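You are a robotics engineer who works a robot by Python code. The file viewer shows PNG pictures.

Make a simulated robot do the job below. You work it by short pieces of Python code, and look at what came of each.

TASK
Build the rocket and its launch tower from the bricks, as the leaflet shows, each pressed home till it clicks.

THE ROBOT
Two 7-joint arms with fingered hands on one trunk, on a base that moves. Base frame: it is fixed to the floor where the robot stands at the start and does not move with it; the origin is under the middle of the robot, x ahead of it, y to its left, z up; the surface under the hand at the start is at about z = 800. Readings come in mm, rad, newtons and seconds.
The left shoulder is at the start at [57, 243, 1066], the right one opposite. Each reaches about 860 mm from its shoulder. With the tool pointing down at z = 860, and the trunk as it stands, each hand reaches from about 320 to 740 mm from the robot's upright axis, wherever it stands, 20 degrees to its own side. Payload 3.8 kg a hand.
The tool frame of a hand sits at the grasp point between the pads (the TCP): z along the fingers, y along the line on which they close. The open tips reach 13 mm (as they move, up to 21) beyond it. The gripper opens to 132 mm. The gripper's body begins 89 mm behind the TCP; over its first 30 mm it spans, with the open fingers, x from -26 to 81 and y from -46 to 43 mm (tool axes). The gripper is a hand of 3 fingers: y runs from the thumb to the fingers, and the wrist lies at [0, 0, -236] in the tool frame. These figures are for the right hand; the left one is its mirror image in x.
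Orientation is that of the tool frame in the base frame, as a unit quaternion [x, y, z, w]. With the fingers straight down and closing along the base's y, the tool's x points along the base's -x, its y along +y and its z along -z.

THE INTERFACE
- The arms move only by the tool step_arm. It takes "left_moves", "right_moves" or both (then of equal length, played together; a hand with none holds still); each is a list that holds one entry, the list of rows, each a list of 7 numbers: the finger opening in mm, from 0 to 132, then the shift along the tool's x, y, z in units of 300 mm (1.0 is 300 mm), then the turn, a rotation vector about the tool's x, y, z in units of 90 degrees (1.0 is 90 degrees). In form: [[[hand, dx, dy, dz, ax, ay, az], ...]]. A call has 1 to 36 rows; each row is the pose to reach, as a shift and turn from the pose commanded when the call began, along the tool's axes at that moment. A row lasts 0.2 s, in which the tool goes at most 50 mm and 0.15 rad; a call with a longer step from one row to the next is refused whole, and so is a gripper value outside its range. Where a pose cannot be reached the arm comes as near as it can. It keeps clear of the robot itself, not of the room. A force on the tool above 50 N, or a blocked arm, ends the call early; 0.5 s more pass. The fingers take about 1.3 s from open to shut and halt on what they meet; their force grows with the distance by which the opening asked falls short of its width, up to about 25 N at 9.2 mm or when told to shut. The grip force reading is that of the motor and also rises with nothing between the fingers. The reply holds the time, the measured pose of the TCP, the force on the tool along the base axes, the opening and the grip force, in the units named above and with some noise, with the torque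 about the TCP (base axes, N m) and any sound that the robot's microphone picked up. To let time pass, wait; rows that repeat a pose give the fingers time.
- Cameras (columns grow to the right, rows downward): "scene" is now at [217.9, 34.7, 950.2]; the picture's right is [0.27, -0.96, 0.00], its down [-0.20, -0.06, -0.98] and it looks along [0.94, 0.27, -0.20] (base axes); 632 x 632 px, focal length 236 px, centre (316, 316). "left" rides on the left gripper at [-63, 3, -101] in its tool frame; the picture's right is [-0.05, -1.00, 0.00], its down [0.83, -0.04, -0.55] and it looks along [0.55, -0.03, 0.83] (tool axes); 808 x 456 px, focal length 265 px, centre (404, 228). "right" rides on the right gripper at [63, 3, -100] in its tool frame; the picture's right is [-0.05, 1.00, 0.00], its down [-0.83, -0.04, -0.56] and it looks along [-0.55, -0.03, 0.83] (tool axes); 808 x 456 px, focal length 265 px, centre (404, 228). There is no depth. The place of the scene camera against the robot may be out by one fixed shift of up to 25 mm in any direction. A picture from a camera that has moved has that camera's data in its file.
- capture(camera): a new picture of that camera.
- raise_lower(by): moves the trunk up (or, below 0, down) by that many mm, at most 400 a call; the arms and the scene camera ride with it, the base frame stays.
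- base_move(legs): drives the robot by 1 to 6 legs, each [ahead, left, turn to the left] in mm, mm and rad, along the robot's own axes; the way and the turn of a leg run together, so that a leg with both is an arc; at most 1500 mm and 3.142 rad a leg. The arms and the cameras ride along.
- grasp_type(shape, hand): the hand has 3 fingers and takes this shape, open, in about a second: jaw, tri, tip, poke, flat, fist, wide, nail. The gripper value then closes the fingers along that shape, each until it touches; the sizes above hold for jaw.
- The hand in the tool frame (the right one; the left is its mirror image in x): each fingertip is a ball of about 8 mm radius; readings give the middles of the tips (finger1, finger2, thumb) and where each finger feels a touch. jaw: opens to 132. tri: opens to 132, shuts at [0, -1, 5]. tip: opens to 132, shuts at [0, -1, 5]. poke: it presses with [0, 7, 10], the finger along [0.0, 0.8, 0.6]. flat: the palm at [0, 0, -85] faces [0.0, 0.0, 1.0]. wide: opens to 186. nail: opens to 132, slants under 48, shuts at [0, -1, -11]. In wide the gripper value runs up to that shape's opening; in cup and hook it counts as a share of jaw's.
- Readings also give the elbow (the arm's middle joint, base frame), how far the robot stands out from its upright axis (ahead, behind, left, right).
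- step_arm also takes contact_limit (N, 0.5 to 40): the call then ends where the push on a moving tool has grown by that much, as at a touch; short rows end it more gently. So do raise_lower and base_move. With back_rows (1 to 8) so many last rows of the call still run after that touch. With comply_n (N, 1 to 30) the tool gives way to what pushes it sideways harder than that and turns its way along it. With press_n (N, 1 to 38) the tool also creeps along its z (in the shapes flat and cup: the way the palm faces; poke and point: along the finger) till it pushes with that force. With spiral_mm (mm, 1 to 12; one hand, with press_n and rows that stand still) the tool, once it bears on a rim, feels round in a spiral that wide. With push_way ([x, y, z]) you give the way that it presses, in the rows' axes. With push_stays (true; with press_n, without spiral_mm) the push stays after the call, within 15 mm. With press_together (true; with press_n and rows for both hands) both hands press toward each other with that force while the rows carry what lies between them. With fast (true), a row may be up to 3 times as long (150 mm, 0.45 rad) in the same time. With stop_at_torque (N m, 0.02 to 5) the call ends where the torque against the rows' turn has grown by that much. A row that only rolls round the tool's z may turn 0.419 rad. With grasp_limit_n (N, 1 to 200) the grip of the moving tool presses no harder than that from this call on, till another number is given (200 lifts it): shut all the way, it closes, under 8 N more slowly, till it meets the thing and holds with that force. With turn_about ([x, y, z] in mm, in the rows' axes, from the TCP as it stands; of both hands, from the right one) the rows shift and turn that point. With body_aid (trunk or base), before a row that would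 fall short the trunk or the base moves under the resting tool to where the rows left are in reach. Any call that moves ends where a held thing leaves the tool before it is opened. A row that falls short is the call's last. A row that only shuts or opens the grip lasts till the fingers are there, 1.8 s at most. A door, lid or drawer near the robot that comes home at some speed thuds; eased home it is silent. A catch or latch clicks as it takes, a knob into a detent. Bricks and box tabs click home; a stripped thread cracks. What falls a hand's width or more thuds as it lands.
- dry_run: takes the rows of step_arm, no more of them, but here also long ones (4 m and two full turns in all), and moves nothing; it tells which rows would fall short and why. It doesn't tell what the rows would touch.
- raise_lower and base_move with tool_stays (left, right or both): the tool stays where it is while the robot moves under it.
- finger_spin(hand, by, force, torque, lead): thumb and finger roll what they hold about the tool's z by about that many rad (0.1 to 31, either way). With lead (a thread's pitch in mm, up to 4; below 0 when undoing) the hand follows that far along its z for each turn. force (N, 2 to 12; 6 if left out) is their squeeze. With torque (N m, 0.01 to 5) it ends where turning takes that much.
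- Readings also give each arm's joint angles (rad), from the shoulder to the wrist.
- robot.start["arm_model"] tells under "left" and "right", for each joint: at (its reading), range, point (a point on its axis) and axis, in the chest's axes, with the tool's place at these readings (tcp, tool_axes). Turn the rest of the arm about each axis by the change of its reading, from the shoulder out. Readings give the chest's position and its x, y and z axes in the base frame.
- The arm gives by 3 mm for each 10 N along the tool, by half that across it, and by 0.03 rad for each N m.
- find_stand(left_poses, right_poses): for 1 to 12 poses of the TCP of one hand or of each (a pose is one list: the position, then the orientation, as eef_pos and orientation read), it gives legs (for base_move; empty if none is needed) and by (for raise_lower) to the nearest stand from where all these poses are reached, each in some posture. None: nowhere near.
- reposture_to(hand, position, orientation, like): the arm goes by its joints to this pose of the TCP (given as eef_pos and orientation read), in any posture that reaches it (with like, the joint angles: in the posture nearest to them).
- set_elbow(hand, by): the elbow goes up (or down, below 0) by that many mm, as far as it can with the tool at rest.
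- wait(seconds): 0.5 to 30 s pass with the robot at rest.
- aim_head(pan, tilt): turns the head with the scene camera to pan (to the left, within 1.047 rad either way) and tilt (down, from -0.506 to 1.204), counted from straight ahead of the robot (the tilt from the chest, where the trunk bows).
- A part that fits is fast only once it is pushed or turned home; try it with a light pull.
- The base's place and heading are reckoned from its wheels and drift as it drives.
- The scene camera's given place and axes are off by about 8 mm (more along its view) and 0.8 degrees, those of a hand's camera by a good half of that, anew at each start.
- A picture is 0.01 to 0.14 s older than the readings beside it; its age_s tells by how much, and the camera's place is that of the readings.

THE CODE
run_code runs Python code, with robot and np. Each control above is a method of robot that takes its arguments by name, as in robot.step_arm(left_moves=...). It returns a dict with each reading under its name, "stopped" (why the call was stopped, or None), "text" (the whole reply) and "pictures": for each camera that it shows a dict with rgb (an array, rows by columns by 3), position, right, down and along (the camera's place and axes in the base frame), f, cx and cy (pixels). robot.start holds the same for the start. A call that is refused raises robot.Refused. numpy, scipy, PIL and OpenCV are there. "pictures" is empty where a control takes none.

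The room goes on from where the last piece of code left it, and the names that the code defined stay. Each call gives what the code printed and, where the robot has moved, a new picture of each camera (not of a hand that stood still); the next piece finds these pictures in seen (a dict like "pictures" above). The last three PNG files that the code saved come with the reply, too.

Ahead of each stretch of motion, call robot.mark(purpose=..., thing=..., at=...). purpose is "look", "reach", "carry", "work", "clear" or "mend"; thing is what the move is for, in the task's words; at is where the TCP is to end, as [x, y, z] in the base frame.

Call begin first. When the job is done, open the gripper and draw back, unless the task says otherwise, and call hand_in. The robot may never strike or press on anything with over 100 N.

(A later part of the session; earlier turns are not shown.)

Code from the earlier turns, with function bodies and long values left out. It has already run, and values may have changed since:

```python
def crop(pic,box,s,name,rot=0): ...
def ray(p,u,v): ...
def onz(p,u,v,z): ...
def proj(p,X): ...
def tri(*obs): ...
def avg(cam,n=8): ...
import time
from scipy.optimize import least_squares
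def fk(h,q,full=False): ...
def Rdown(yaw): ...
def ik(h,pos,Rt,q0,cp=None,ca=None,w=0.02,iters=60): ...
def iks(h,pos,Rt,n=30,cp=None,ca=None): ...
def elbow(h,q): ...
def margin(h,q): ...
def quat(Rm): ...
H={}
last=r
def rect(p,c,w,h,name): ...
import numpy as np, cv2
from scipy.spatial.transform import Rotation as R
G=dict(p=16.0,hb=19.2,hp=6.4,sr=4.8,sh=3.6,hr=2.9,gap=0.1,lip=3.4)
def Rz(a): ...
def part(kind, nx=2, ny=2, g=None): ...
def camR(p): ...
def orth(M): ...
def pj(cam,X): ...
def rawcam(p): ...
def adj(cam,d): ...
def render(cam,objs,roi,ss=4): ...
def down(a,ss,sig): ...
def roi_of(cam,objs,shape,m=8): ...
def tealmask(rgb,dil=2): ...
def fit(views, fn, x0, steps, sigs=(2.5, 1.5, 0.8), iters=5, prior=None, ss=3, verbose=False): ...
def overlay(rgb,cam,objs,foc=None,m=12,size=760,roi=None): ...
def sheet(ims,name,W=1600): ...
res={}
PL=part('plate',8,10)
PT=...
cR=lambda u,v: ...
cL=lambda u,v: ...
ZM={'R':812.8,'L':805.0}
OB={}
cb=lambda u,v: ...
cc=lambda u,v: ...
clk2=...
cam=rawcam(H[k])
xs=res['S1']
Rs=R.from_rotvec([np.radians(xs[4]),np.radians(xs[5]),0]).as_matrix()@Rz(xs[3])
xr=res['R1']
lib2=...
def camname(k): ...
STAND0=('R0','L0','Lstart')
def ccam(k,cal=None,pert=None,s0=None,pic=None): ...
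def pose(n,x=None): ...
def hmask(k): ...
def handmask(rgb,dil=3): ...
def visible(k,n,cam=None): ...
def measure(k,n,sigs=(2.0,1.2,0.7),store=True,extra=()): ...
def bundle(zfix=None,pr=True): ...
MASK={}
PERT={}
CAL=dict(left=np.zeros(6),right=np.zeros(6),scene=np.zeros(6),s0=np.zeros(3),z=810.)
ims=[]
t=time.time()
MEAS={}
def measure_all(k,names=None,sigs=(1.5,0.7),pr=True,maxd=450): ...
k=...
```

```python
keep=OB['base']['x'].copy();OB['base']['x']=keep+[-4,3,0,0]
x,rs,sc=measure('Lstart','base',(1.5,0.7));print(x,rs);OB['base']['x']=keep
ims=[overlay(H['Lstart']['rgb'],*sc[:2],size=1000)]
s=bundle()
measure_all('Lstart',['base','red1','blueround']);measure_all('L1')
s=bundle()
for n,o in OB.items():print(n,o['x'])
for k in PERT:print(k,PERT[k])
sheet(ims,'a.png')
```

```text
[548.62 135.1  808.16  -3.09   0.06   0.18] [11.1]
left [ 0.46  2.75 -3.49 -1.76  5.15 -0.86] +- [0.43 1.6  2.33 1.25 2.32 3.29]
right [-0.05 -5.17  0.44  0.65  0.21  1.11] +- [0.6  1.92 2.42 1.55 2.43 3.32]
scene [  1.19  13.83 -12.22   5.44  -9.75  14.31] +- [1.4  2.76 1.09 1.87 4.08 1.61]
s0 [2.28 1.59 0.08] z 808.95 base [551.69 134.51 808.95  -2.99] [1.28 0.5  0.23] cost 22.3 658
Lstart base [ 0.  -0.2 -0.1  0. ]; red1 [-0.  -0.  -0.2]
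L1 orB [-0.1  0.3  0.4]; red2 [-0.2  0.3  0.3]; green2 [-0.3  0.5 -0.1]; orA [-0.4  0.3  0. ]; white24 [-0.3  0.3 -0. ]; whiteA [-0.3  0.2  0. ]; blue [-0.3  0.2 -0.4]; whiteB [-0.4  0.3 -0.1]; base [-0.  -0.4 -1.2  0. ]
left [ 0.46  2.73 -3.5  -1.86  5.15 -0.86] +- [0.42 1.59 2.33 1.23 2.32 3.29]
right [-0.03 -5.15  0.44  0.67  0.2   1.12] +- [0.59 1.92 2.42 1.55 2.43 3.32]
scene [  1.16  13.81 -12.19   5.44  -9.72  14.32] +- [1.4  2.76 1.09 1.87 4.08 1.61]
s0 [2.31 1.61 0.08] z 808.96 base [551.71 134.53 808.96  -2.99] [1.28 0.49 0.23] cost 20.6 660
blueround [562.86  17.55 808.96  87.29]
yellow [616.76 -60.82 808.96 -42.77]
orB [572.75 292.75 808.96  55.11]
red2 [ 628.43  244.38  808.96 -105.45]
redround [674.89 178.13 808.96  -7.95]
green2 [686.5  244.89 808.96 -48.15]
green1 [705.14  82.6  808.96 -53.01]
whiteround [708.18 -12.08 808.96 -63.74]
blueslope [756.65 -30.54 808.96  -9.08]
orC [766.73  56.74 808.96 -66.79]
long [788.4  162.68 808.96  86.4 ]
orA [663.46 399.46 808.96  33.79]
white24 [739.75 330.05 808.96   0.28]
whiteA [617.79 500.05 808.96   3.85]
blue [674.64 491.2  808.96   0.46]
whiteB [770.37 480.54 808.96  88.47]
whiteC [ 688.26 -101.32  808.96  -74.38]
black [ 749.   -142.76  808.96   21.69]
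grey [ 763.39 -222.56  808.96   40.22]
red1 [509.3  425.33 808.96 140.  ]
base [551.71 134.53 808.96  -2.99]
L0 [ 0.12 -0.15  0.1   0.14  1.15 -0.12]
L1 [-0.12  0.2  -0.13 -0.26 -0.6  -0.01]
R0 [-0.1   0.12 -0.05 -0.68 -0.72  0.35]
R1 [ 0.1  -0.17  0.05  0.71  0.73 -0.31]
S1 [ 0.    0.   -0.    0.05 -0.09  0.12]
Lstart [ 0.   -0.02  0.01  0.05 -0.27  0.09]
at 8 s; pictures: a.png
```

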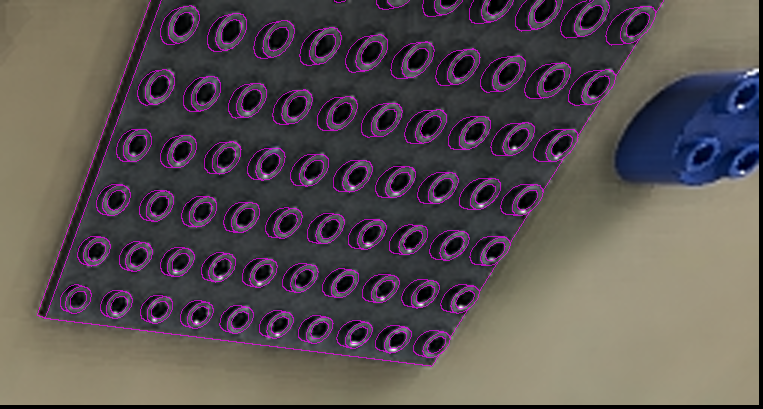

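```python
lib3=r'''
from scipy.spatial.transform import Slerp
def mpose(h,r=None):
    r=r or last;return np.array(r[h+'_eef_pos'],float),R.from_quat(r[h+'_orientation']).as_matrix()
def yawof(Rm): 
    y=Rm[:,1];return np.degrees(np.arctan2(-y[0],y[1]))
def row(h,pos,Rm,g):
    p0,R0=CMD[h][:2]
    return [float(g)]+((R0.T@(np.array(pos)-p0))/300).tolist()+(R.from_matrix(R0.T@Rm).as_rotvec()/(np.pi/2)).tolist()
def path(h,wps,n=None,vmax=42,wmax=0.135,blend=18,rot=(0,1),grip=(0,1),ease=True):
    # wps: list of positions; last entry of the call gives R and opening
    pts,Rt,g=wps;p0,R0,g0=CMD[h];pts=np.array([p0]+[np.array(p,float) for p in pts])
    seg=np.linalg.norm(np.diff(pts,axis=0),axis=1)+1e-6;cum=np.r_[0,np.cumsum(seg)];Lt=cum[-1]
    s=np.linspace(0,Lt,600);P=np.stack([np.interp(s,cum,pts[:,i]) for i in range(3)],1)
    if len(pts)>2 and blend>0:
        from scipy.ndimage import uniform_filter1d
        k=int(min(250,blend/Lt*600));Pe=np.r_[2*P[0]-P[k:0:-1],P,2*P[-1]-P[-2:-k-2:-1]];P=uniform_filter1d(Pe,2*k+1,axis=0)[k:k+600]
    rv=R.from_matrix(R0.T@Rt).as_rotvec();ang=np.linalg.norm(rv)
    if ROTDIR.get(h) and ang>2.0 and np.sign((R0@rv)[2])!=ROTDIR[h]: rv=-rv/ang*(2*np.pi-ang);ang=2*np.pi-ang
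    u=s/Lt;fr=np.clip((u-rot[0])/(rot[1]-rot[0]),0,1);fg=np.clip((u-grip[0])/(grip[1]-grip[0]),0,1)
    c=np.r_[0,np.cumsum(np.maximum.reduce([np.linalg.norm(np.diff(P,axis=0),axis=1)/vmax,np.diff(fr)*ang/wmax,np.abs(np.diff(fg))*abs(g-g0)/20,np.full(599,1e-6)]))]
    need=int(np.ceil(c[-1]+(1.5 if ease else 0)))
    if n is None: n=max(need,1)
    v=np.ones(n)
    if ease and n>=3:
        v[0]=.5;v[-1]=.4
        if n>=5: v[-2]=.8;v[1]=.9
    tt=np.cumsum(v)/v.sum()*c[-1];idx=np.interp(tt,c,np.arange(600))
    out=[]
    for i in idx:
        f=lambda a:np.interp(i,np.arange(600),a)
        out.append((np.array([f(P[:,j]) for j in range(3)]),R0@R.from_rotvec(rv*f(fr)).as_matrix(),g0+(g-g0)*f(fg)))
    out[-1]=(pts[-1],Rt,g)
    return out
ROTDIR={}
def show(r,hs):
    s='t=%.1f'%r['clock']
    if r['stopped']: s+=' STOP:'+str(r['stopped'])
    for h in hs:
        p,Rm=mpose(h,r);c=CMD[h]
        s+=' | %s %s yaw %.1f tilt %s F %s gap %.1f gf %.1f'%(h[0].upper(),p,yawof(Rm),np.round(np.degrees(Rm[:2,2]),1),np.array(r[h+'_ft_force']),r[h+'_finger_gap'],r[h+'_grasp_force'])
    print(s)
    known=set(robot.start.keys())
    ex={k:v for k,v in r.items() if k not in known}
    if ex: print('   ',ex)
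def run(plans,dry=False,quiet=False,resync=False,**kw):
    global last
    n=max(len(p) for p in plans.values());plans={h:list(p)+[p[-1]]*(n-len(p)) for h,p in plans.items()}
    for i in range(0,n,36):
        a={h+'_moves':[[row(h,*w) for w in p[i:i+36]]] for h,p in plans.items()}
        if dry:
            r=robot.dry_run(**a);print('DRY',r['text']);return r
        r=robot.step_arm(**a,**kw);last=r;LOG.append(r['text'])
        for h,p in plans.items():
            w=p[min(i+35,n-1)]
            if r['stopped'] or resync or 'press_n' in kw: CMD[h]=mpose(h,r)+(w[2],)
            else: CMD[h]=(np.array(w[0],float),w[1],w[2])
        if r['stopped']: break
    if not quiet: show(r,plans)
    return r
def snap(h,n=3):
    k={'left':'L','right':'R','scene':'S'}[h];i=2
    while k+str(i) in H:i+=1
    k+=str(i);H[k]=avg(h,n);RD[k]={a:b for a,b in last.items() if a!='pictures'};return k
def line(h,d,step,g=None):
    p0,R0,g0=CMD[h];d=np.array(d,float);n=max(1,int(np.ceil(np.linalg.norm(d)/step)))
    return [(p0+d*(i+1)/n,R0,g0 if g is None else g) for i in range(n)]
'''
open('blib3.py','w').write(lib3);exec(lib3)
LOG=[];RD={}
CMD={h:mpose(h)+(132,) for h in('left','right')}
# leaflet
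cs,cr,cl=ccam('S1'),ccam('R1'),ccam('L1')
def cray(cam,u,v):
    d=cam[0]@np.array([(u-cam[3])/cam[2],(v-cam[4])/cam[2],1]);return d/np.linalg.norm(d)
def ctri(*obs):
    A=np.zeros((3,3));b=np.zeros(3)
    for c,u,v in obs:
        d=cray(c,u,v);M=np.eye(3)-np.outer(d,d);A+=M;b+=M@c[1]
    return np.linalg.solve(A,b)
print('leaflet BL',ctri((cs,319,328),(cr,523,290),(cl,343,272)),'TL',ctri((cs,334,212),(ccam('S0'),306,230)),'TR',ctri((cs,536,201),(ccam('S0'),447,219.5)))
o=OB['white24']['x']
pl=path('left',([[o[0]-12,o[1],930],[o[0],o[1],885]],Rdown(180+o[3]),54))
pr=path('right',([[640,-85,965]],Rdown(10),54),n=len(pl))
print(len(pl));run({'left':pl,'right':pr},dry=True)
```

```text
leaflet BL [853.42 304.07 807.2 ] TL [ 976.23  289.44 1071.13] TR [ 981.61 -129.53 1068.8 ]
7
DRY every row is in reach
left fingertips at the last pose, as now bent (base frame): [[729.0, 256.0, 879.0], [753.0, 256.0, 879.0], [741.0, 405.0, 881.0]]
right fingertips at the last pose, as now bent (base frame): [[615.0, -12.0, 959.0], [639.0, -8.0, 959.0], [653.0, -157.0, 960.0]]
at 8 s; pictures: scene
```

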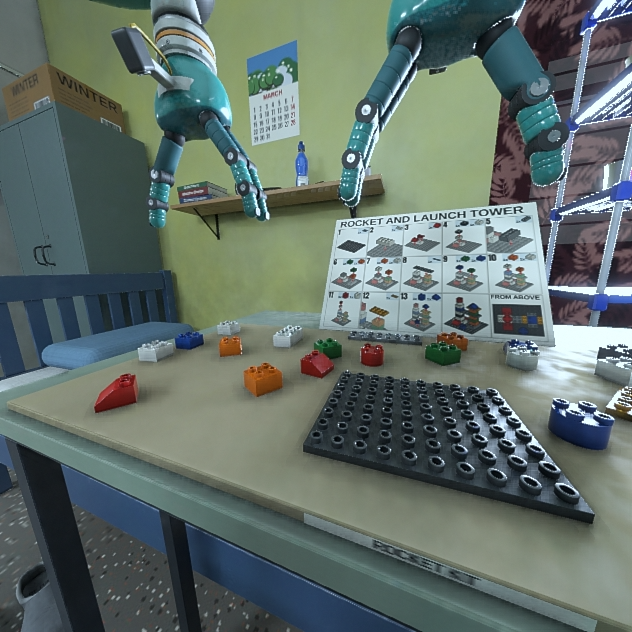

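```python
pr=path('right',([[655,-100,955]],Rdown(15.6),54),n=len(pl))
robot.mark(purpose='reach',thing='white 2x4 brick',at=[o[0],o[1],885])
r=run({'left':pl,'right':pr})
print(r['text'])
kL=snap('left');kR=snap('right');print(kL,kR)
```

```text
t=9.4 | L [739.6 331.4 884.2] yaw 179.9 tilt [-0.2  0.1] F [ 0.8 -0.1  0.1] gap 57.6 gf 0.0 | R [654.7 -98.7 955.5] yaw 15.5 tilt [-0.3 -0. ] F [ 0.9 -0.2 -0.3] gap 57.8 gf 0.0
    {"left joints allow a turn about the tool's z of": [2.269, -4.014], "right joints allow a turn about the tool's z of": [3.84, -2.094]}
clock: 9.4
left_eef_pos: [739.6, 331.4, 884.2]
left_orientation: [1.0, -0.001, -0.002, -0.001]
left_ft_force: [0.8, -0.1, 0.1]
left_moment: [0.03, -0.01, 0.0]
left_finger_gap: 57.6
left_grasp_force: 0.0
left_shape: jaw
left_fingertips: [[-12.4, 36.0, 5.1], [11.8, 36.5, 5.3], [0.0, -39.1, 3.9]]
left_joint angles: [2.192, 1.056, -1.721, 1.431, 1.895, -1.37, -0.794]
left_elbow: [511.5, 517.4, 1168.3]
right_eef_pos: [654.7, -98.7, 955.5]
right_orientation: [-0.135, 0.991, 0.0, -0.003]
right_ft_force: [0.9, -0.2, -0.3]
right_moment: [-0.02, 0.01, 0.0]
right_finger_gap: 57.8
right_grasp_force: 0.0
right_shape: jaw
right_fingertips: [[12.5, 35.1, 4.7], [-11.7, 34.6, 5.2], [-0.8, -39.1, 4.8]]
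right_joint angles: [1.908, 1.295, -1.093, 1.782, 1.763, -1.747, -0.888]
right_elbow: [462.8, -318.6, 1134.2]
left joints allow a turn about the tool's z of: [2.269, -4.014]
right joints allow a turn about the tool's z of: [3.84, -2.094]
trunk travel left (down, up): [-376.0, 106.0]
robot x, y, heading: [148.3, 136.0, -0.004]
stands out: [643.0, 280.0, 460.0, 524.0]
chest position: [189.0, 137.3, 1076.8]
chest axes: [[0.8946, -0.0036, -0.4469], [0.0041, 1.0, 0.0001], [0.4469, -0.002, 0.8946]]
head pan, tilt: [0.274, 0.204]
L2 R2
at 9 s; pictures: scene, right, left
```

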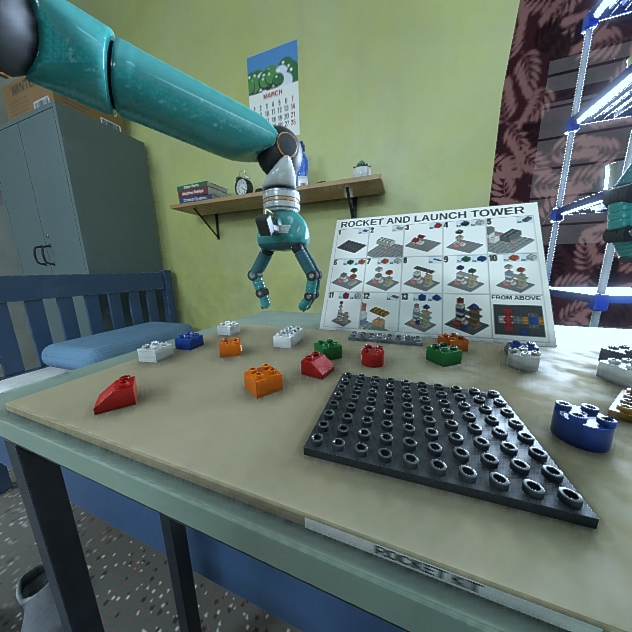

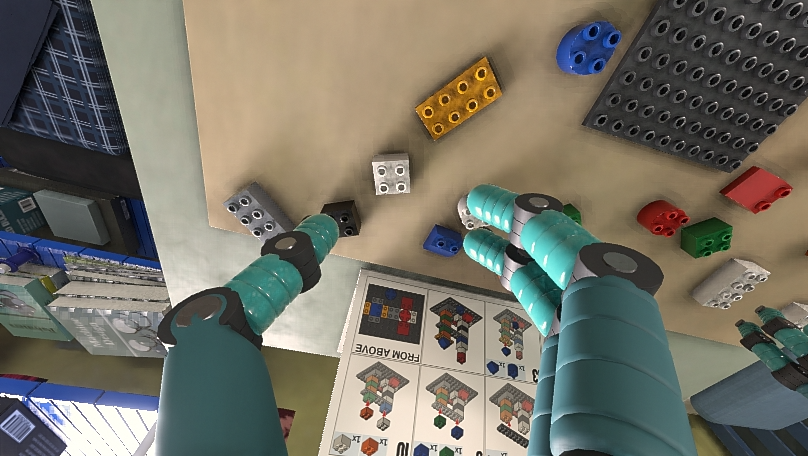

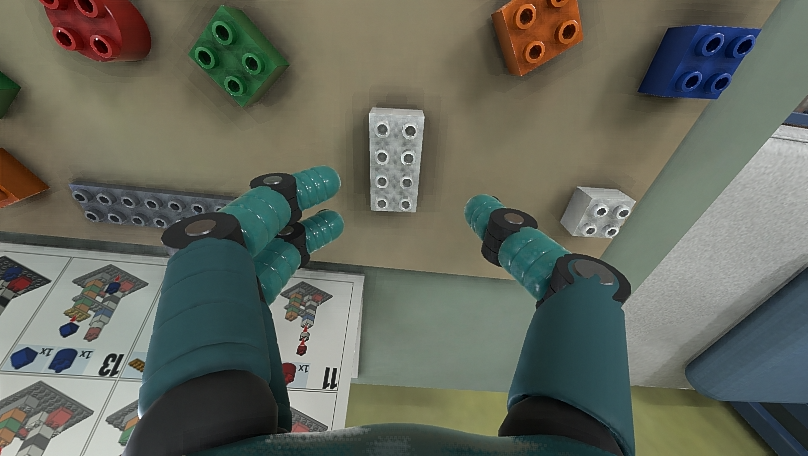

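```python
measure_all('L2');measure_all('R2');bundle()
print(OB['white24']['x'],PERT['L2'],PERT['R2'])
rect(H['R2'],[(545,456),(310,456),(360,268),(545,300)],1400,1100,'a.png')
kS=snap('scene');crop(H[kS],(220,190,350,360),6,'b.png')
```

```text
L2 green2 [-0.  -2.3 -0.4]; white24 [ 0.1 -2.2 -0.3]; blue [ 0.5 -2.  -0.3]; whiteB [ 0.4 -2.3 -0.1]
R2 blueround [-0.4 -0.8  0.2]; yellow [-0.4 -1.1  0.1]; red2 [-0.4 -0.4 -0.4]; redround [-0.4 -1.1  0.5]; green2 [-0.4 -1.3 -0.2]; blueslope [-0.7 -1.5 -1.6]; whiteC [-0.7 -1.1  0.9]; grey [-1.  -0.4  0.6]; base [-0.6 -0.6 -0.2 -0. ]
left [ 0.68  2.5  -3.32 -2.11  4.35  0.74] +- [0.37 1.58 2.32 1.17 1.48 1.84]
right [ 0.08 -5.69  0.04  0.35 -1.65  2.91] +- [0.54 1.72 2.34 1.08 1.44 1.85]
scene [  0.98  14.04 -12.57   5.49  -6.92  14.86] +- [0.94 2.75 0.79 1.86 2.43 1.46]
s0 [2.05 1.35 0.02] z 808.82 base [551.17 134.02 808.82  -3.16] [0.64 0.49 0.12] cost 31.8 796
[739.67 328.88 808.82  -0.04] [ 0.55 -0.04  0.05 -0.03  1.86 -0.11] [ 0.35 -0.   -0.12 -0.33 -0.12 -0.1 ]
at 9 s; pictures: a.png, b.png
```

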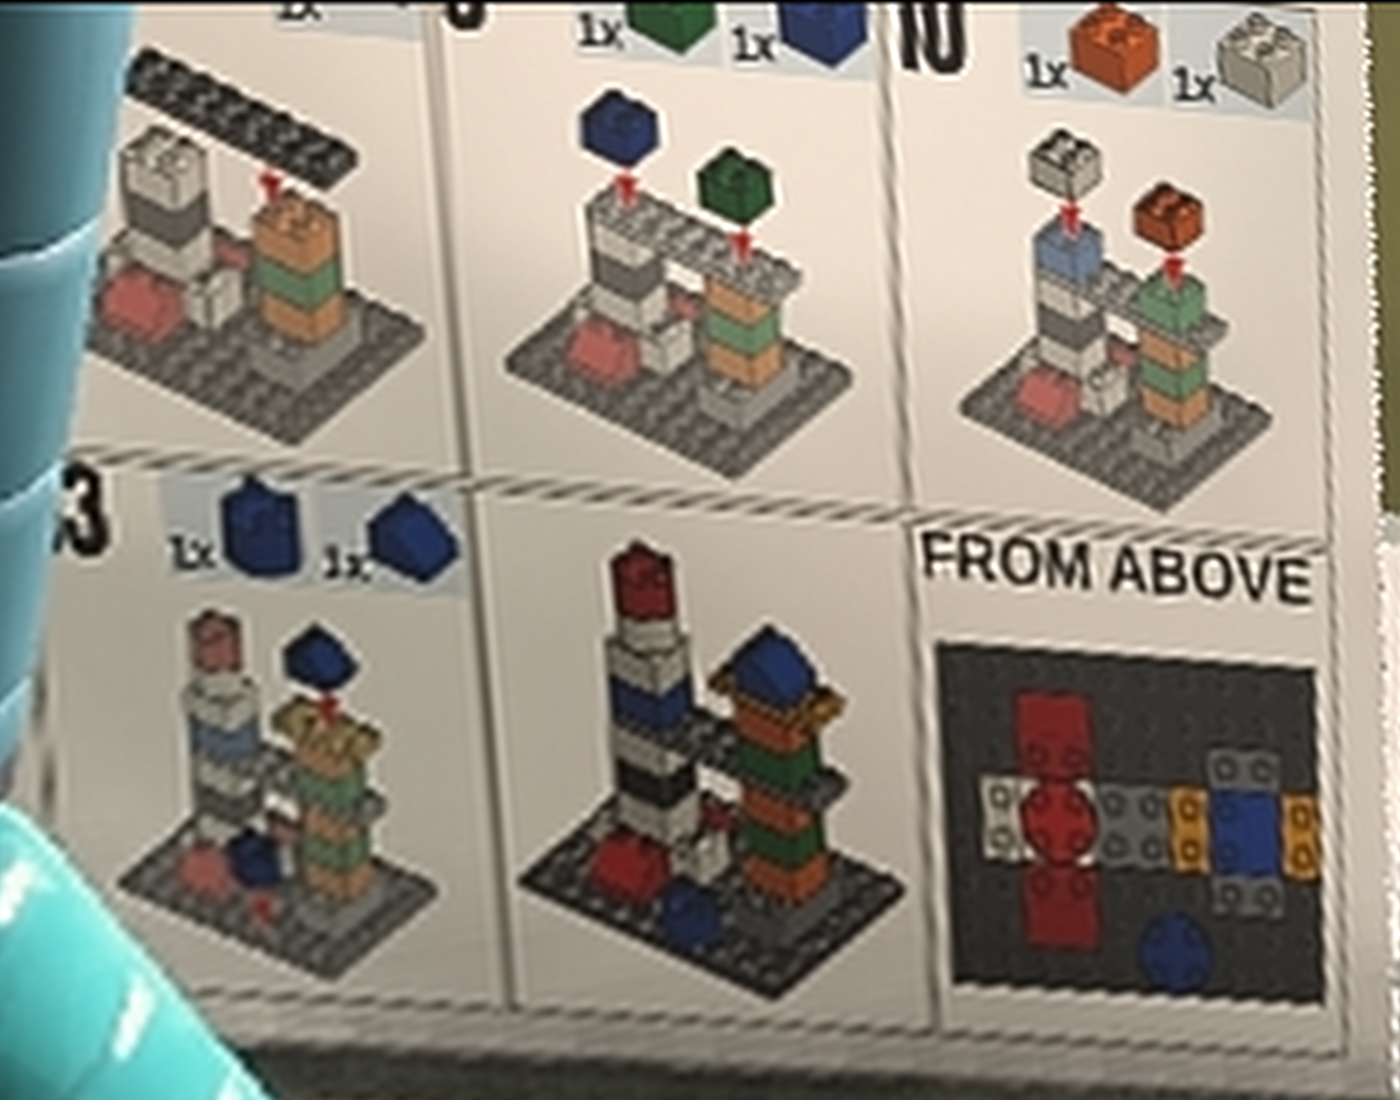

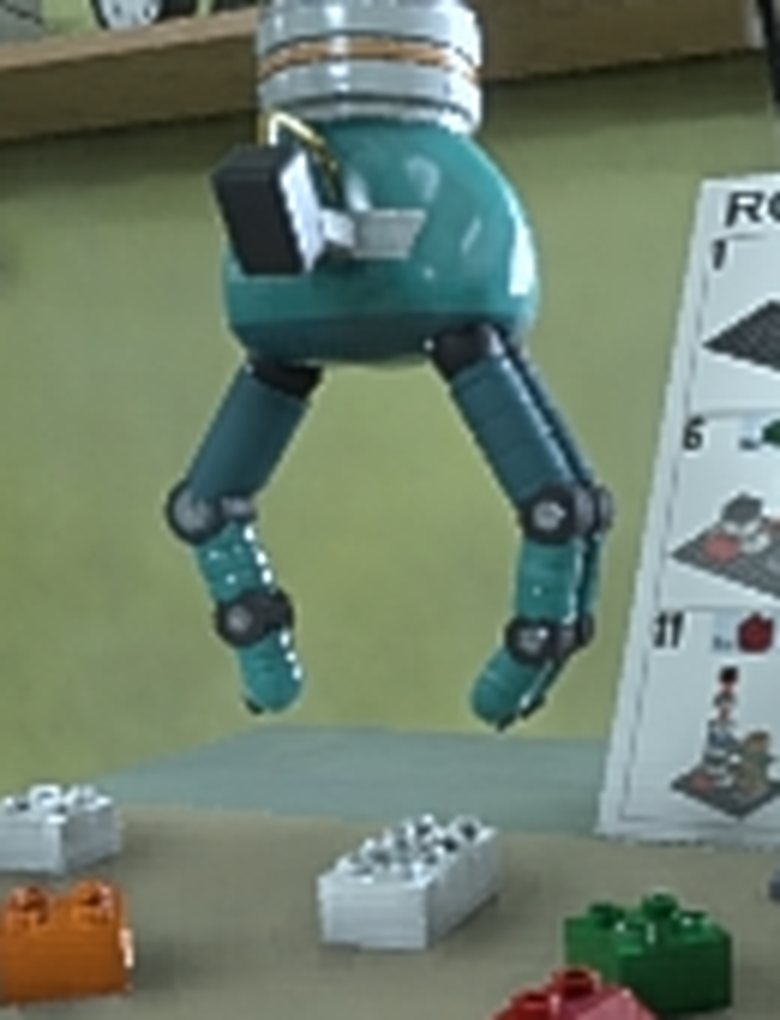

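```python
robot.mark(purpose='reach',thing='white 2x4 brick',at=[739.7,328.6,829])
r=run({'left':path('left',([[739.7,328.6,828.5]],Rdown(180),48),vmax=25)})
r=run({'left':line('left',[0,0,-12],1.0)},contact_limit=2.5)
print(r['text'])
```

```text
t=10.6 | L [742.3 328.7 827.4] yaw 179.9 tilt [-0.1  0.1] F [ 0.4 -0.3 -0.1] gap 46.9 gf 0.1
    {"left joints allow a turn about the tool's z of": [2.269, -4.014]}
t=13.3 | L [742.6 327.2 822.6] yaw 179.9 tilt [-0.  -0.1] F [-2.7 -1.  20.1] gap 49.7 gf 0.1
    {"left joints allow a turn about the tool's z of": [2.269, -4.014]}
clock: 13.3
left_eef_pos: [742.6, 327.2, 822.6]
left_orientation: [1.0, -0.001, 0.0, 0.001]
left_ft_force: [-2.7, -1.0, 20.1]
left_moment: [-0.05, 0.08, -0.01]
left_finger_gap: 49.7
left_grasp_force: 0.1
left_shape: jaw
left_fingertips: [[-12.0, 32.0, 4.2], [12.2, 32.8, 5.4], [0.3, -33.8, 4.0]]
left_joint angles: [2.08, 1.016, -1.721, 1.424, 1.826, -1.272, -0.771]
left_elbow: [519.5, 515.0, 1135.3]
right_eef_pos: [655.4, -98.5, 956.0]
right_orientation: [-0.135, 0.991, -0.001, -0.002]
right_ft_force: [-0.4, 0.0, 0.0]
right_moment: [0.02, 0.04, 0.0]
right_finger_gap: 53.8
right_grasp_force: 0.1
right_shape: jaw
right_fingertips: [[12.5, 35.1, 4.7], [-11.7, 34.6, 5.2], [-0.7, -35.0, 3.9]]
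right_joint angles: [1.909, 1.293, -1.093, 1.784, 1.761, -1.747, -0.885]
right_elbow: [461.5, -318.5, 1134.9]
left joints allow a turn about the tool's z of: [2.269, -4.014]
trunk travel left (down, up): [-376.0, 106.0]
robot x, y, heading: [148.3, 136.1, -0.004]
stands out: [644.0, 280.0, 456.0, 524.0]
chest position: [187.0, 137.1, 1077.1]
chest axes: [[0.8951, -0.0035, -0.4459], [0.0041, 1.0, 0.0003], [0.4459, -0.0021, 0.8951]]
head pan, tilt: [0.274, 0.204]
at 13 s; pictures: scene, right, left
```

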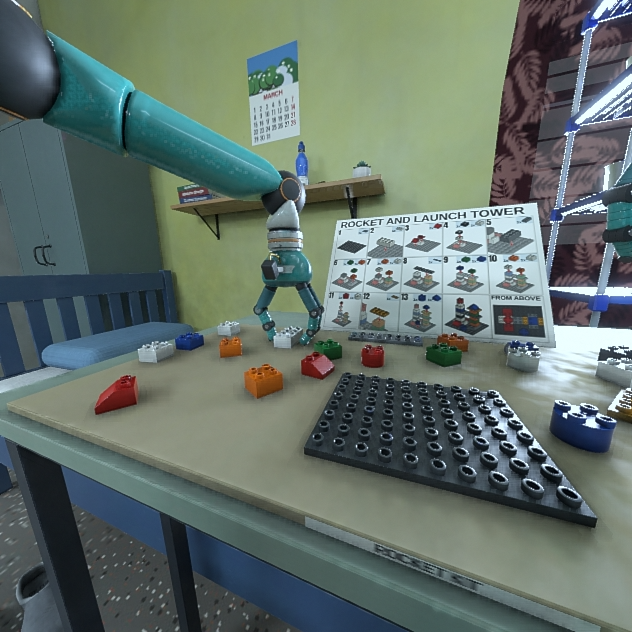

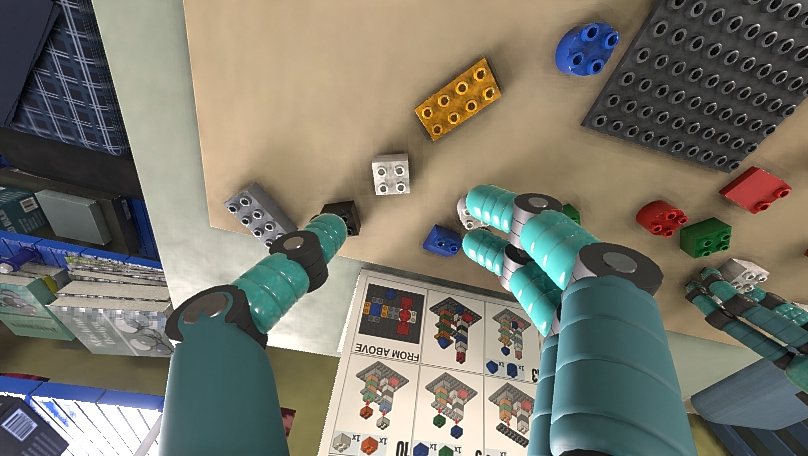

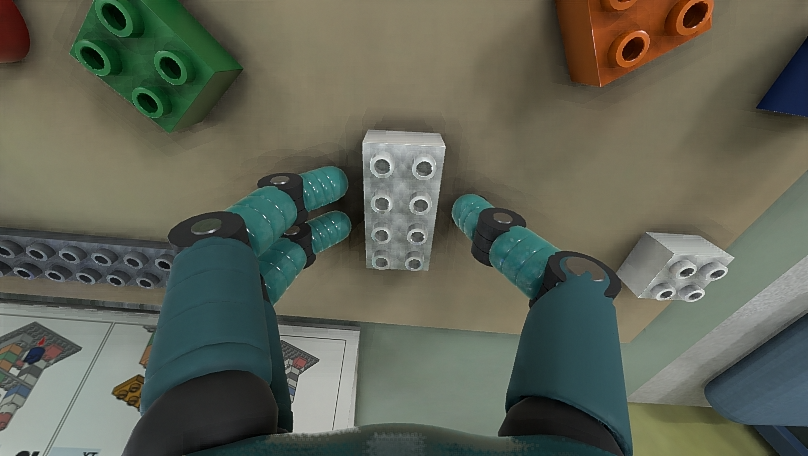

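```python
k3=snap('left')
ZM=809.8
p0,R0,g0=CMD['left']
r=run({'left':path('left',([[738.0,328.6,830.5]],R0,44),vmax=10)})
k4=snap('left')
bundle(zfix=ZM,pr=False)
measure_all(k3);measure_all(k4);bundle(zfix=ZM)
print(OB['white24']['x'],PERT[k3],PERT[k4])
sheet([overlay(H[k4]['rgb'],ccam(k4),[pose(n) for n in OB],roi=(0,0,808,330),size=1700)],'a.png',1700)
```

```text
t=14.3 STOP:stopped in row 3 (left hand): the held thing left the tool; the commanded pose is now the measured one | L [739.3 330.  825.6] yaw 179.9 tilt [-0.1  0. ] F [ 0.7 -0.1 -0.2] gap 42.3 gf 0.1
    {"left joints allow a turn about the tool's z of": [2.269, -3.84], 'stopped in row 3 (left hand)': 'the held thing left the tool; the commanded pose is now the measured one'}
L3 green2 [ 0.2 -1.2 -0.1]; white24 [ 0.5 -0.7  0. ]; whiteB [ 0.5 -0.3  0.1]
L4 green2 [-0.   0.1 -0.1]; white24 [-0.2  0.2  0.2]; whiteB [-0.6 -2.1 -0.1]
left [ 0.65  2.97 -4.19 -2.43  4.71  1.04] +- [0.35 0.36 0.29 1.11 1.42 1.81]
right [-0.05 -5.2  -0.81  0.39 -1.7   3.12] +- [0.54 0.73 0.52 1.07 1.44 1.82]
scene [  1.07  13.09 -12.81   5.49  -6.67  14.92] +- [0.95 0.46 0.55 1.86 2.4  1.45]
s0 [2.06 1.23 0.01] z 809.8 base [551.14 133.87 809.8   -3.17] [0.62 0.48 0.11] cost 45.1 856
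[739.73 328.84 809.8    0.03] [ 0.6  -0.22  0.32  0.64 -0.38  0.31] [-0.37  0.16 -0.53 -1.07  2.57  0.14]
at 14 s; pictures: scene, left, a.png
```

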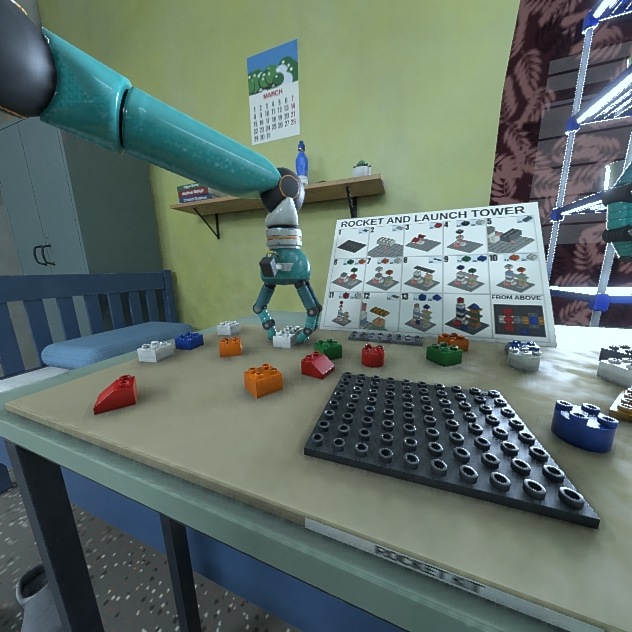

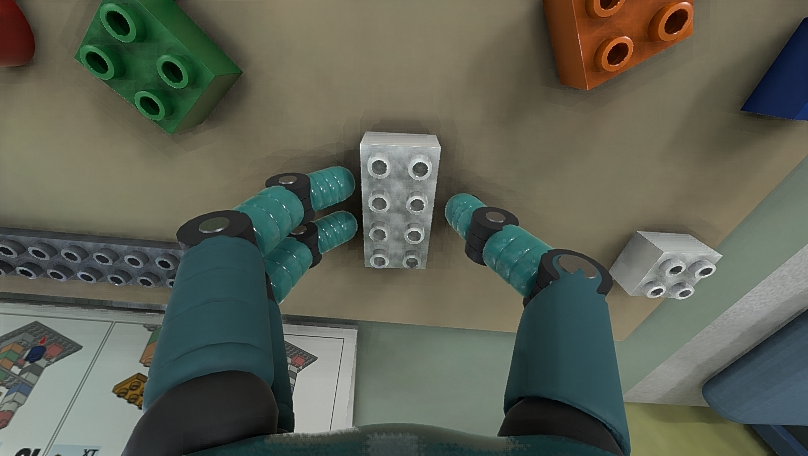

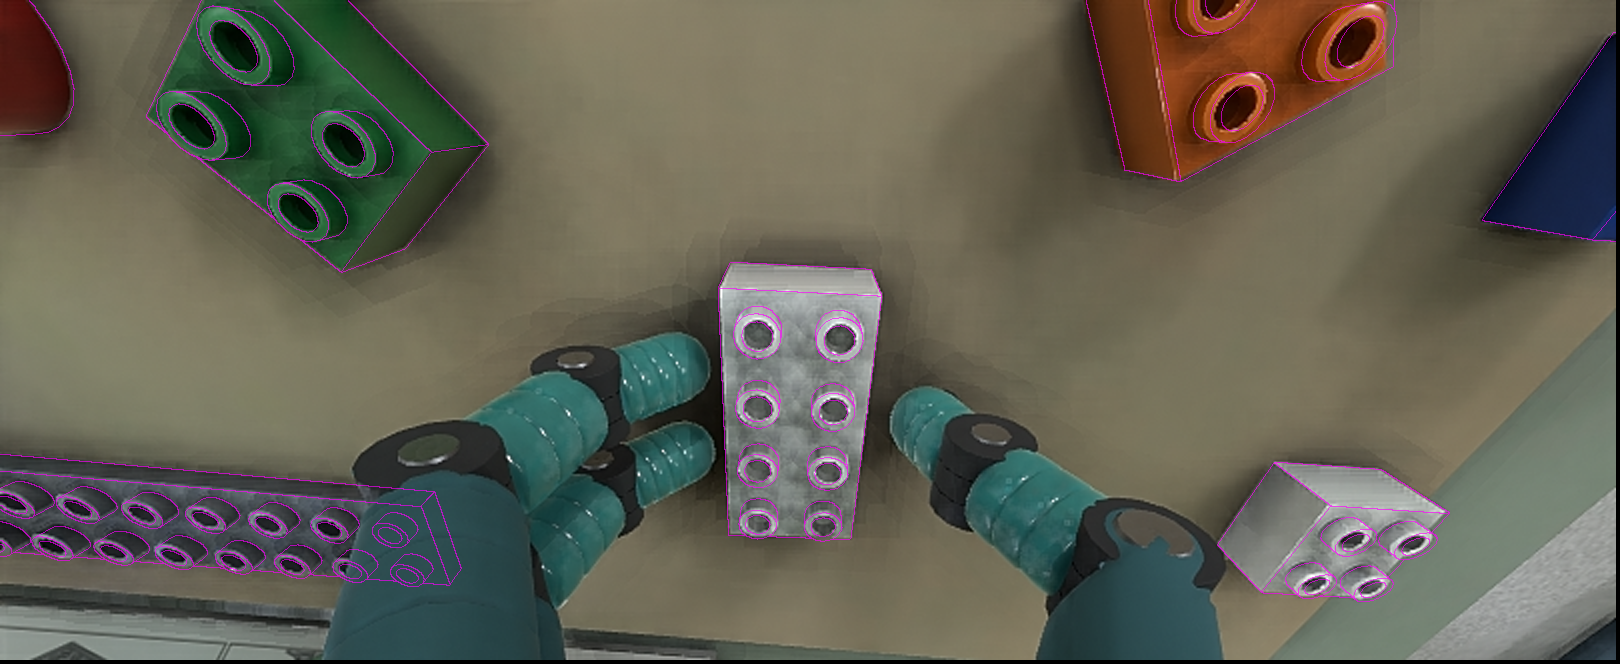

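```python
p=np.array([739.7,328.6,830.3]);Rg=Rdown(180)
r=run({'left':[(p,Rg,41),(p,Rg,38),(p,Rg,20),(p,Rg,20)]})
print(r['text'])
k5=snap('left')
```

```text
t=16.2 | L [740.1 326.3 835.3] yaw 179.9 tilt [-0.  -0.3] F [-0.6 -1.7  4. ] gap 16.2 gf 7.6
    {'left_mean force': [-0.42, -0.45, 4.25], 'left_touch': [None, [8.4, 6.1, 7.8], [-0.8, -1.9, 5.0]], 'right_mean force': [0.17, 0.01, -0.08], "left joints allow a turn about the tool's z of": [2.269, -3.84]}
clock: 16.2
left_eef_pos: [740.1, 326.3, 835.3]
left_orientation: [1.0, -0.001, 0.0, 0.003]
left_ft_force: [-0.6, -1.7, 4.0]
left_mean force: [-0.42, -0.45, 4.25]
left_moment: [0.05, 0.02, 0.02]
left_finger_gap: 16.2
left_grasp_force: 7.6
left_shape: jaw
left_fingertips: [[-11.6, 9.4, 0.8], [12.4, 6.7, 1.4], [0.5, -3.0, -2.2]]
left_touch: [-, [8.4, 6.1, 7.8], [-0.8, -1.9, 5.0]]
left_joint angles: [2.094, 1.026, -1.705, 1.438, 1.829, -1.297, -0.764]
left_elbow: [520.5, 517.8, 1143.6]
right_eef_pos: [655.6, -97.9, 954.8]
right_orientation: [-0.135, 0.991, -0.001, -0.003]
right_ft_force: [-0.7, 0.6, -0.3]
right_mean force: [0.17, 0.01, -0.08]
right_moment: [-0.01, 0.0, 0.02]
right_finger_gap: 53.8
right_grasp_force: 0.0
right_shape: jaw
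right_fingertips: [[12.5, 35.1, 4.7], [-11.7, 34.6, 5.2], [-0.7, -35.0, 3.9]]
right_joint angles: [1.908, 1.293, -1.093, 1.784, 1.761, -1.747, -0.885]
right_elbow: [461.5, -318.5, 1134.9]
left joints allow a turn about the tool's z of: [2.269, -3.84]
trunk travel left (down, up): [-377.0, 105.0]
robot x, y, heading: [148.4, 136.1, -0.004]
stands out: [642.0, 280.0, 458.0, 524.0]
chest position: [188.8, 137.9, 1076.8]
chest axes: [[0.8946, -0.0037, -0.4469], [0.0042, 1.0, 0.0002], [0.4468, -0.0021, 0.8946]]
head pan, tilt: [0.274, 0.204]
at 16 s; pictures: scene, left
```

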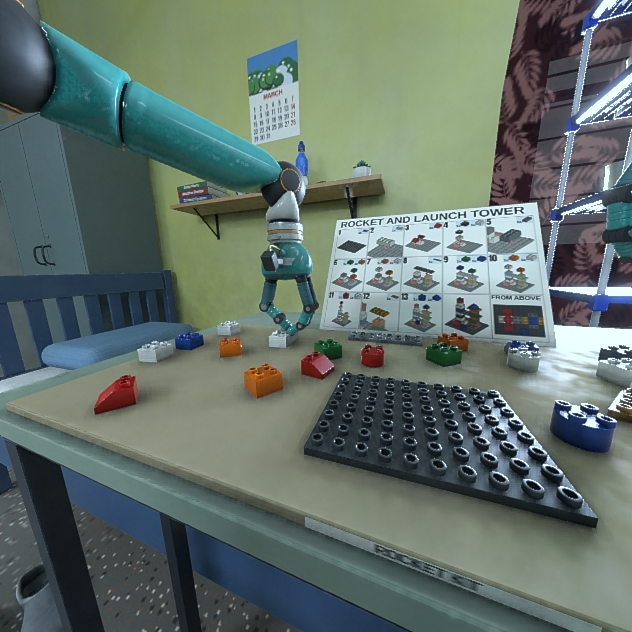

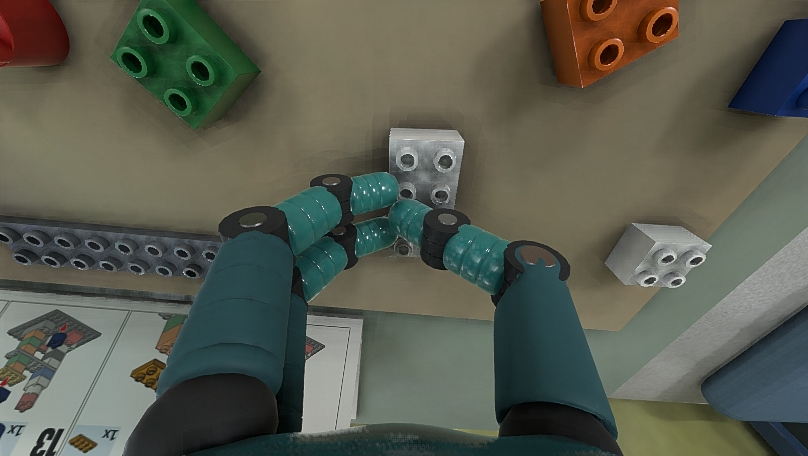

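```python
robot.mark(purpose='mend',thing='white 2x4 brick',at=[740,338,829])
p0,R0,g0=CMD['left']
r=run({'left':[(p0+[0,2,2],R0,36),(p0+[0,6,2],R0,52),(p0+[0,9,2],R0,52),(p0+[0,9,2],R0,52)]})
print(CMD['left'][0]);print(r['left_fingertips'],r['left_joint angles'],r['left_elbow'])
k6=snap('left')
for key in list(MEAS):
    if key[1]=='white24': MEAS[(key[0],'white24_old')]=MEAS.pop(key)
OB['white24_old']=dict(OB['white24'],x=OB['white24']['x'].copy(),gone=True)
OB['white24']['x']+=[0,10,0,0]
for k in(k5,k6): measure_all(k,['green2','whiteB'])
x,rs,sc=measure(k6,'white24',(4,2,.8),store=False);print(x,rs)
sheet([overlay(H[k6]['rgb'],*sc[:2],m=60)],'a.png')
```

```text
t=17.5 | L [740.2 335.7 840.9] yaw -180.0 tilt [0.1 0.7] F [ 0.2 -1.8 19.3] gap 52.5 gf 0.1
    {"left joints allow a turn about the tool's z of": [2.269, -4.014]}
[739.7 337.6 832.3]
[[-12.5, 34.1, 5.2], [12.1, 33.8, 4.7], [-0.1, -35.1, 3.1]] [2.101, 1.042, -1.705, 1.442, 1.82, -1.312, -0.771] [517.2, 520.1, 1146.5]
L5 green2 [-1.1  0.8  0.1]; whiteB [-2.  -1.1 -0.1]
L6 green2 [-0.1 -1.1 -0.1]; whiteB [-0.1 -1.   0.1]
[741.69 337.23  19.76] [9.7]
at 17 s; pictures: scene, left, a.png
```

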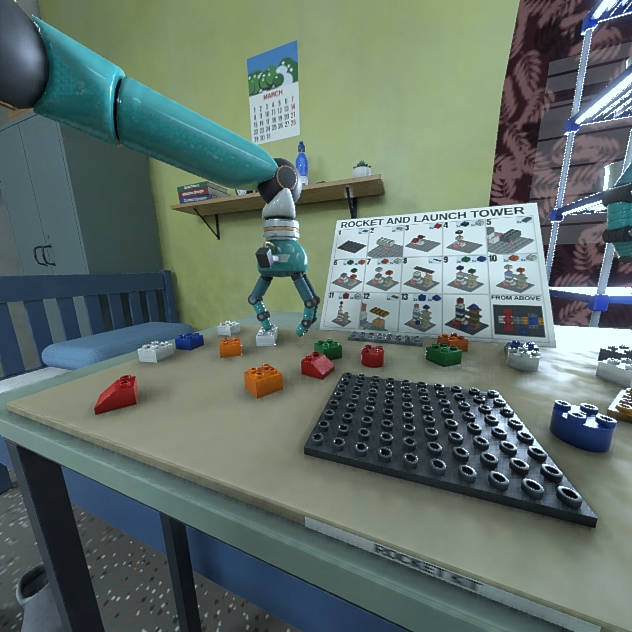

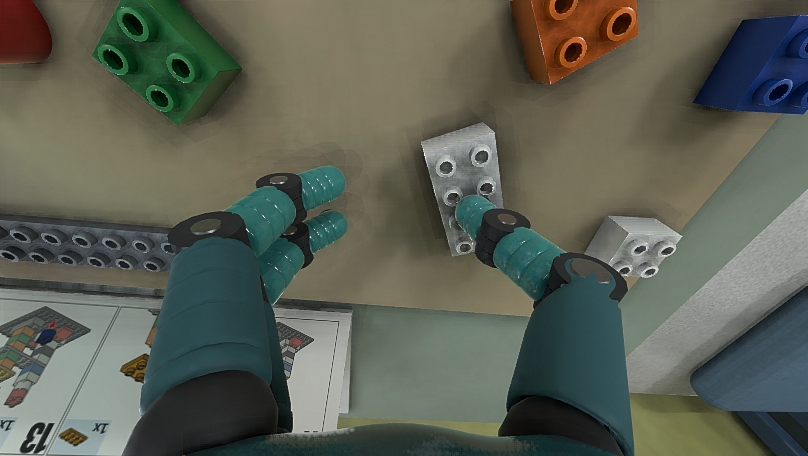

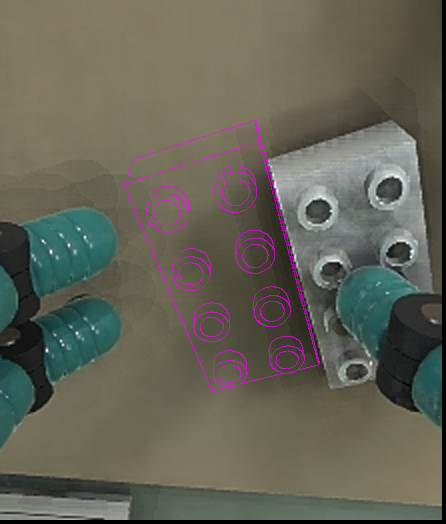

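```python
OB['white24']['x']=np.array([741.7+11*0,337.2,ZM,19.8])+np.r_[Rz(19.8)@[0,32,0],0]
best=None
for dx in(-8,0,8):
    OB['white24']['x']=np.array([741.7,337.2,ZM,19.8])+np.r_[Rz(19.8)@[dx,31,0],0]
    x,rs,sc=measure(k6,'white24',(4,2,.8),store=False);print(x,rs)
    if best is None or dx==0: best=(x,sc)
x,sc=best
sheet([overlay(H[k6]['rgb'],*sc[:2],m=30)],'a.png')
```

```text
[724.68 365.67  20.85] [26.3]
[734.92 369.43  20.54] [26.6]
[739.74 371.31  20.54] [24.7]
at 17 s; pictures: a.png
```

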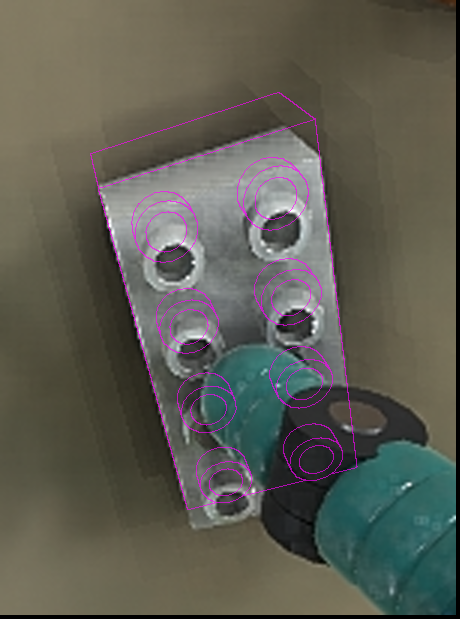

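```python
OB['white24']['x']=np.array([739.74,371.31,ZM,20.5])
p0,R0,g0=CMD['left']
robot.mark(purpose='mend',thing='white 2x4 brick',at=[739.7,371.3,865])
r=run({'left':path('left',([[p0[0],p0[1],866],[739.7,371.3,866]],Rdown(200.5),52),vmax=14,blend=8,rot=(.45,1))})
print(CMD['left'][0],r['left_fingertips'])
```

```text
t=19.4 | L [740.2 371.6 868.2] yaw -159.2 tilt [0. 0.] F [0.7 1.6 0.2] gap 51.6 gf 0.0
    {"left joints allow a turn about the tool's z of": [2.443, -3.665]}
[739.7 371.3 866. ] [[-12.5, 34.1, 5.2], [12.1, 33.8, 4.7], [0.5, -35.2, 3.8]]
at 19 s; pictures: scene, left
```

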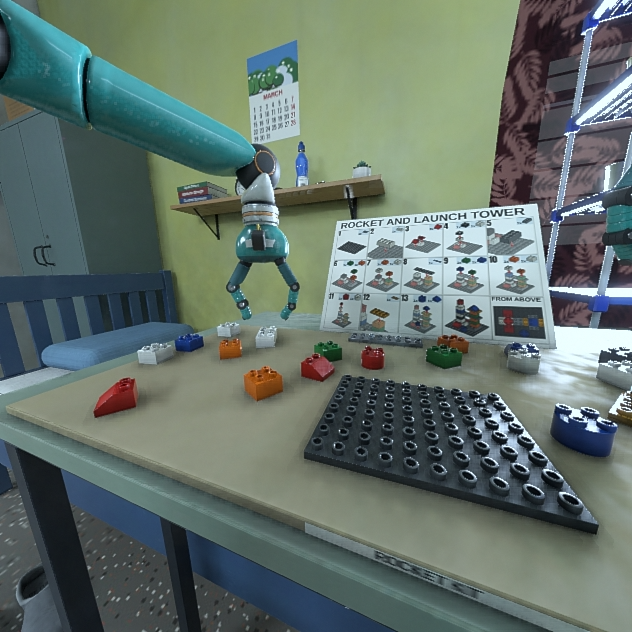

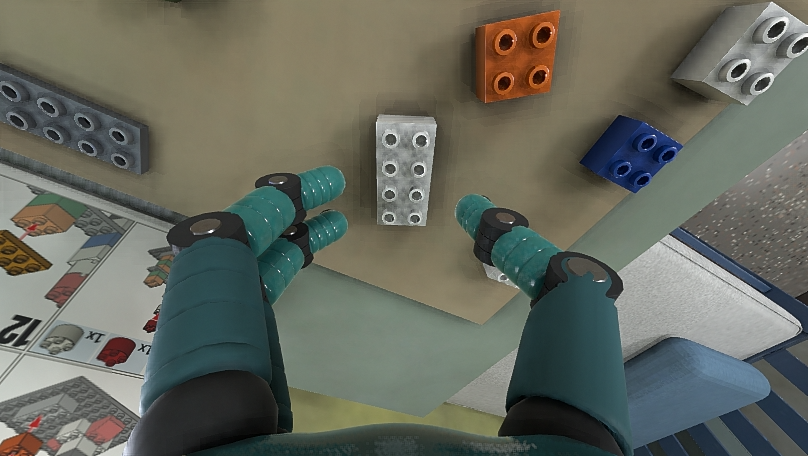

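```python
import re,ast
def drytips(h,rw):
    r=robot.dry_run(**{h+'_moves':[[rw]]})
    m=re.search(h+r' fingertips at the last pose[^:]*: (\[\[.*?\]\])',r['text']);return np.array(ast.literal_eval(m.group(1))),r['text']
t=time.time()
for rw in([52,0,0,0,0,0,0],[52,0,0,0,0,0,2],[52,0,0,0,2,0,0],[52,0,0,-3,0,0,0],[52,0,0,0,0,0,0]):
    a,tx=drytips('left',rw);print(a.tolist(),tx[:200].replace('\n','|'))
print(time.time()-t)
print(last['left_eef_pos'],last['left_fingertips'])
k7=snap('left')
measure_all(k7,['white24','orA','blue','long']);bundle(zfix=ZM);print(OB['white24']['x'],PERT[k7])
```

```text
[[741.0, 335.0, 862.0], [763.0, 343.0, 862.0], [728.0, 404.0, 863.0]] every row is in reach|left fingertips at the last pose, as now bent (base frame): [[741.0, 335.0, 862.0], [763.0, 343.0, 862.0], [728.0, 404.0, 863.0]]
[[740.0, 407.0, 862.0], [717.0, 399.0, 862.0], [753.0, 338.0, 863.0]] left hand would fall short: row 1 (row 1: joint 7 at its end (1 is at the shoulder); short by 0.0 mm and 0.593 rad; another posture of the arm reaches the last pose; with body_aid the robot looks for 
[[717.0, 399.0, 872.0], [740.0, 407.0, 872.0], [753.0, 338.0, 871.0]] left hand would fall short: row 1 (row 1: joint 3, 6 at its end (1 is at the shoulder); short by 1.0 mm and 2.007 rad; the last pose is in reach with the trunk moved by -150.0 mm; with body_aid the ro
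[[742.0, 335.0, 1762.0], [764.0, 343.0, 1762.0], [729.0, 404.0, 1763.0]] left hand would fall short: row 1 (row 1: joint 3, 6 at its end (1 is at the shoulder); short by 550.0 mm and 0.0 rad; no clear posture reaches the last pose from here; with body_aid the robot looks f
[[741.0, 335.0, 862.0], [763.0, 343.0, 862.0], [728.0, 404.0, 863.0]] every row is in reach|left fingertips at the last pose, as now bent (base frame): [[741.0, 335.0, 862.0], [763.0, 343.0, 862.0], [728.0, 404.0, 863.0]]
2.2747082710266113
[740.2, 371.6, 868.2] [[-12.5, 34.1, 5.2], [12.1, 33.8, 4.7], [0.5, -35.2, 3.8]]
L7 white24 [-0.9  1.5  0.8]; orA [-0.6 -0.9 -0.3]; blue [-0.8 -1.1 -0.1]
left [ 0.58  3.12 -4.12 -2.24  4.86  1.04] +- [0.34 0.35 0.27 1.08 1.39 1.79]
right [-0.28 -5.16 -0.76  0.53 -1.51  2.92] +- [0.53 0.73 0.52 1.08 1.44 1.81]
scene [  1.39  13.12 -12.9    5.5   -6.85  14.87] +- [0.95 0.46 0.55 1.86 2.4  1.45]
s0 [2.05 0.99 0.02] z 809.8 base [551.14 133.57 809.8   -3.16] [0.61 0.46 0.11] cost 56.5 930
[739.45 373.23 809.8   21.26] [ 0.17  0.37  0.11 -0.8   0.03  0.82]
at 19 s; pictures: scene
```

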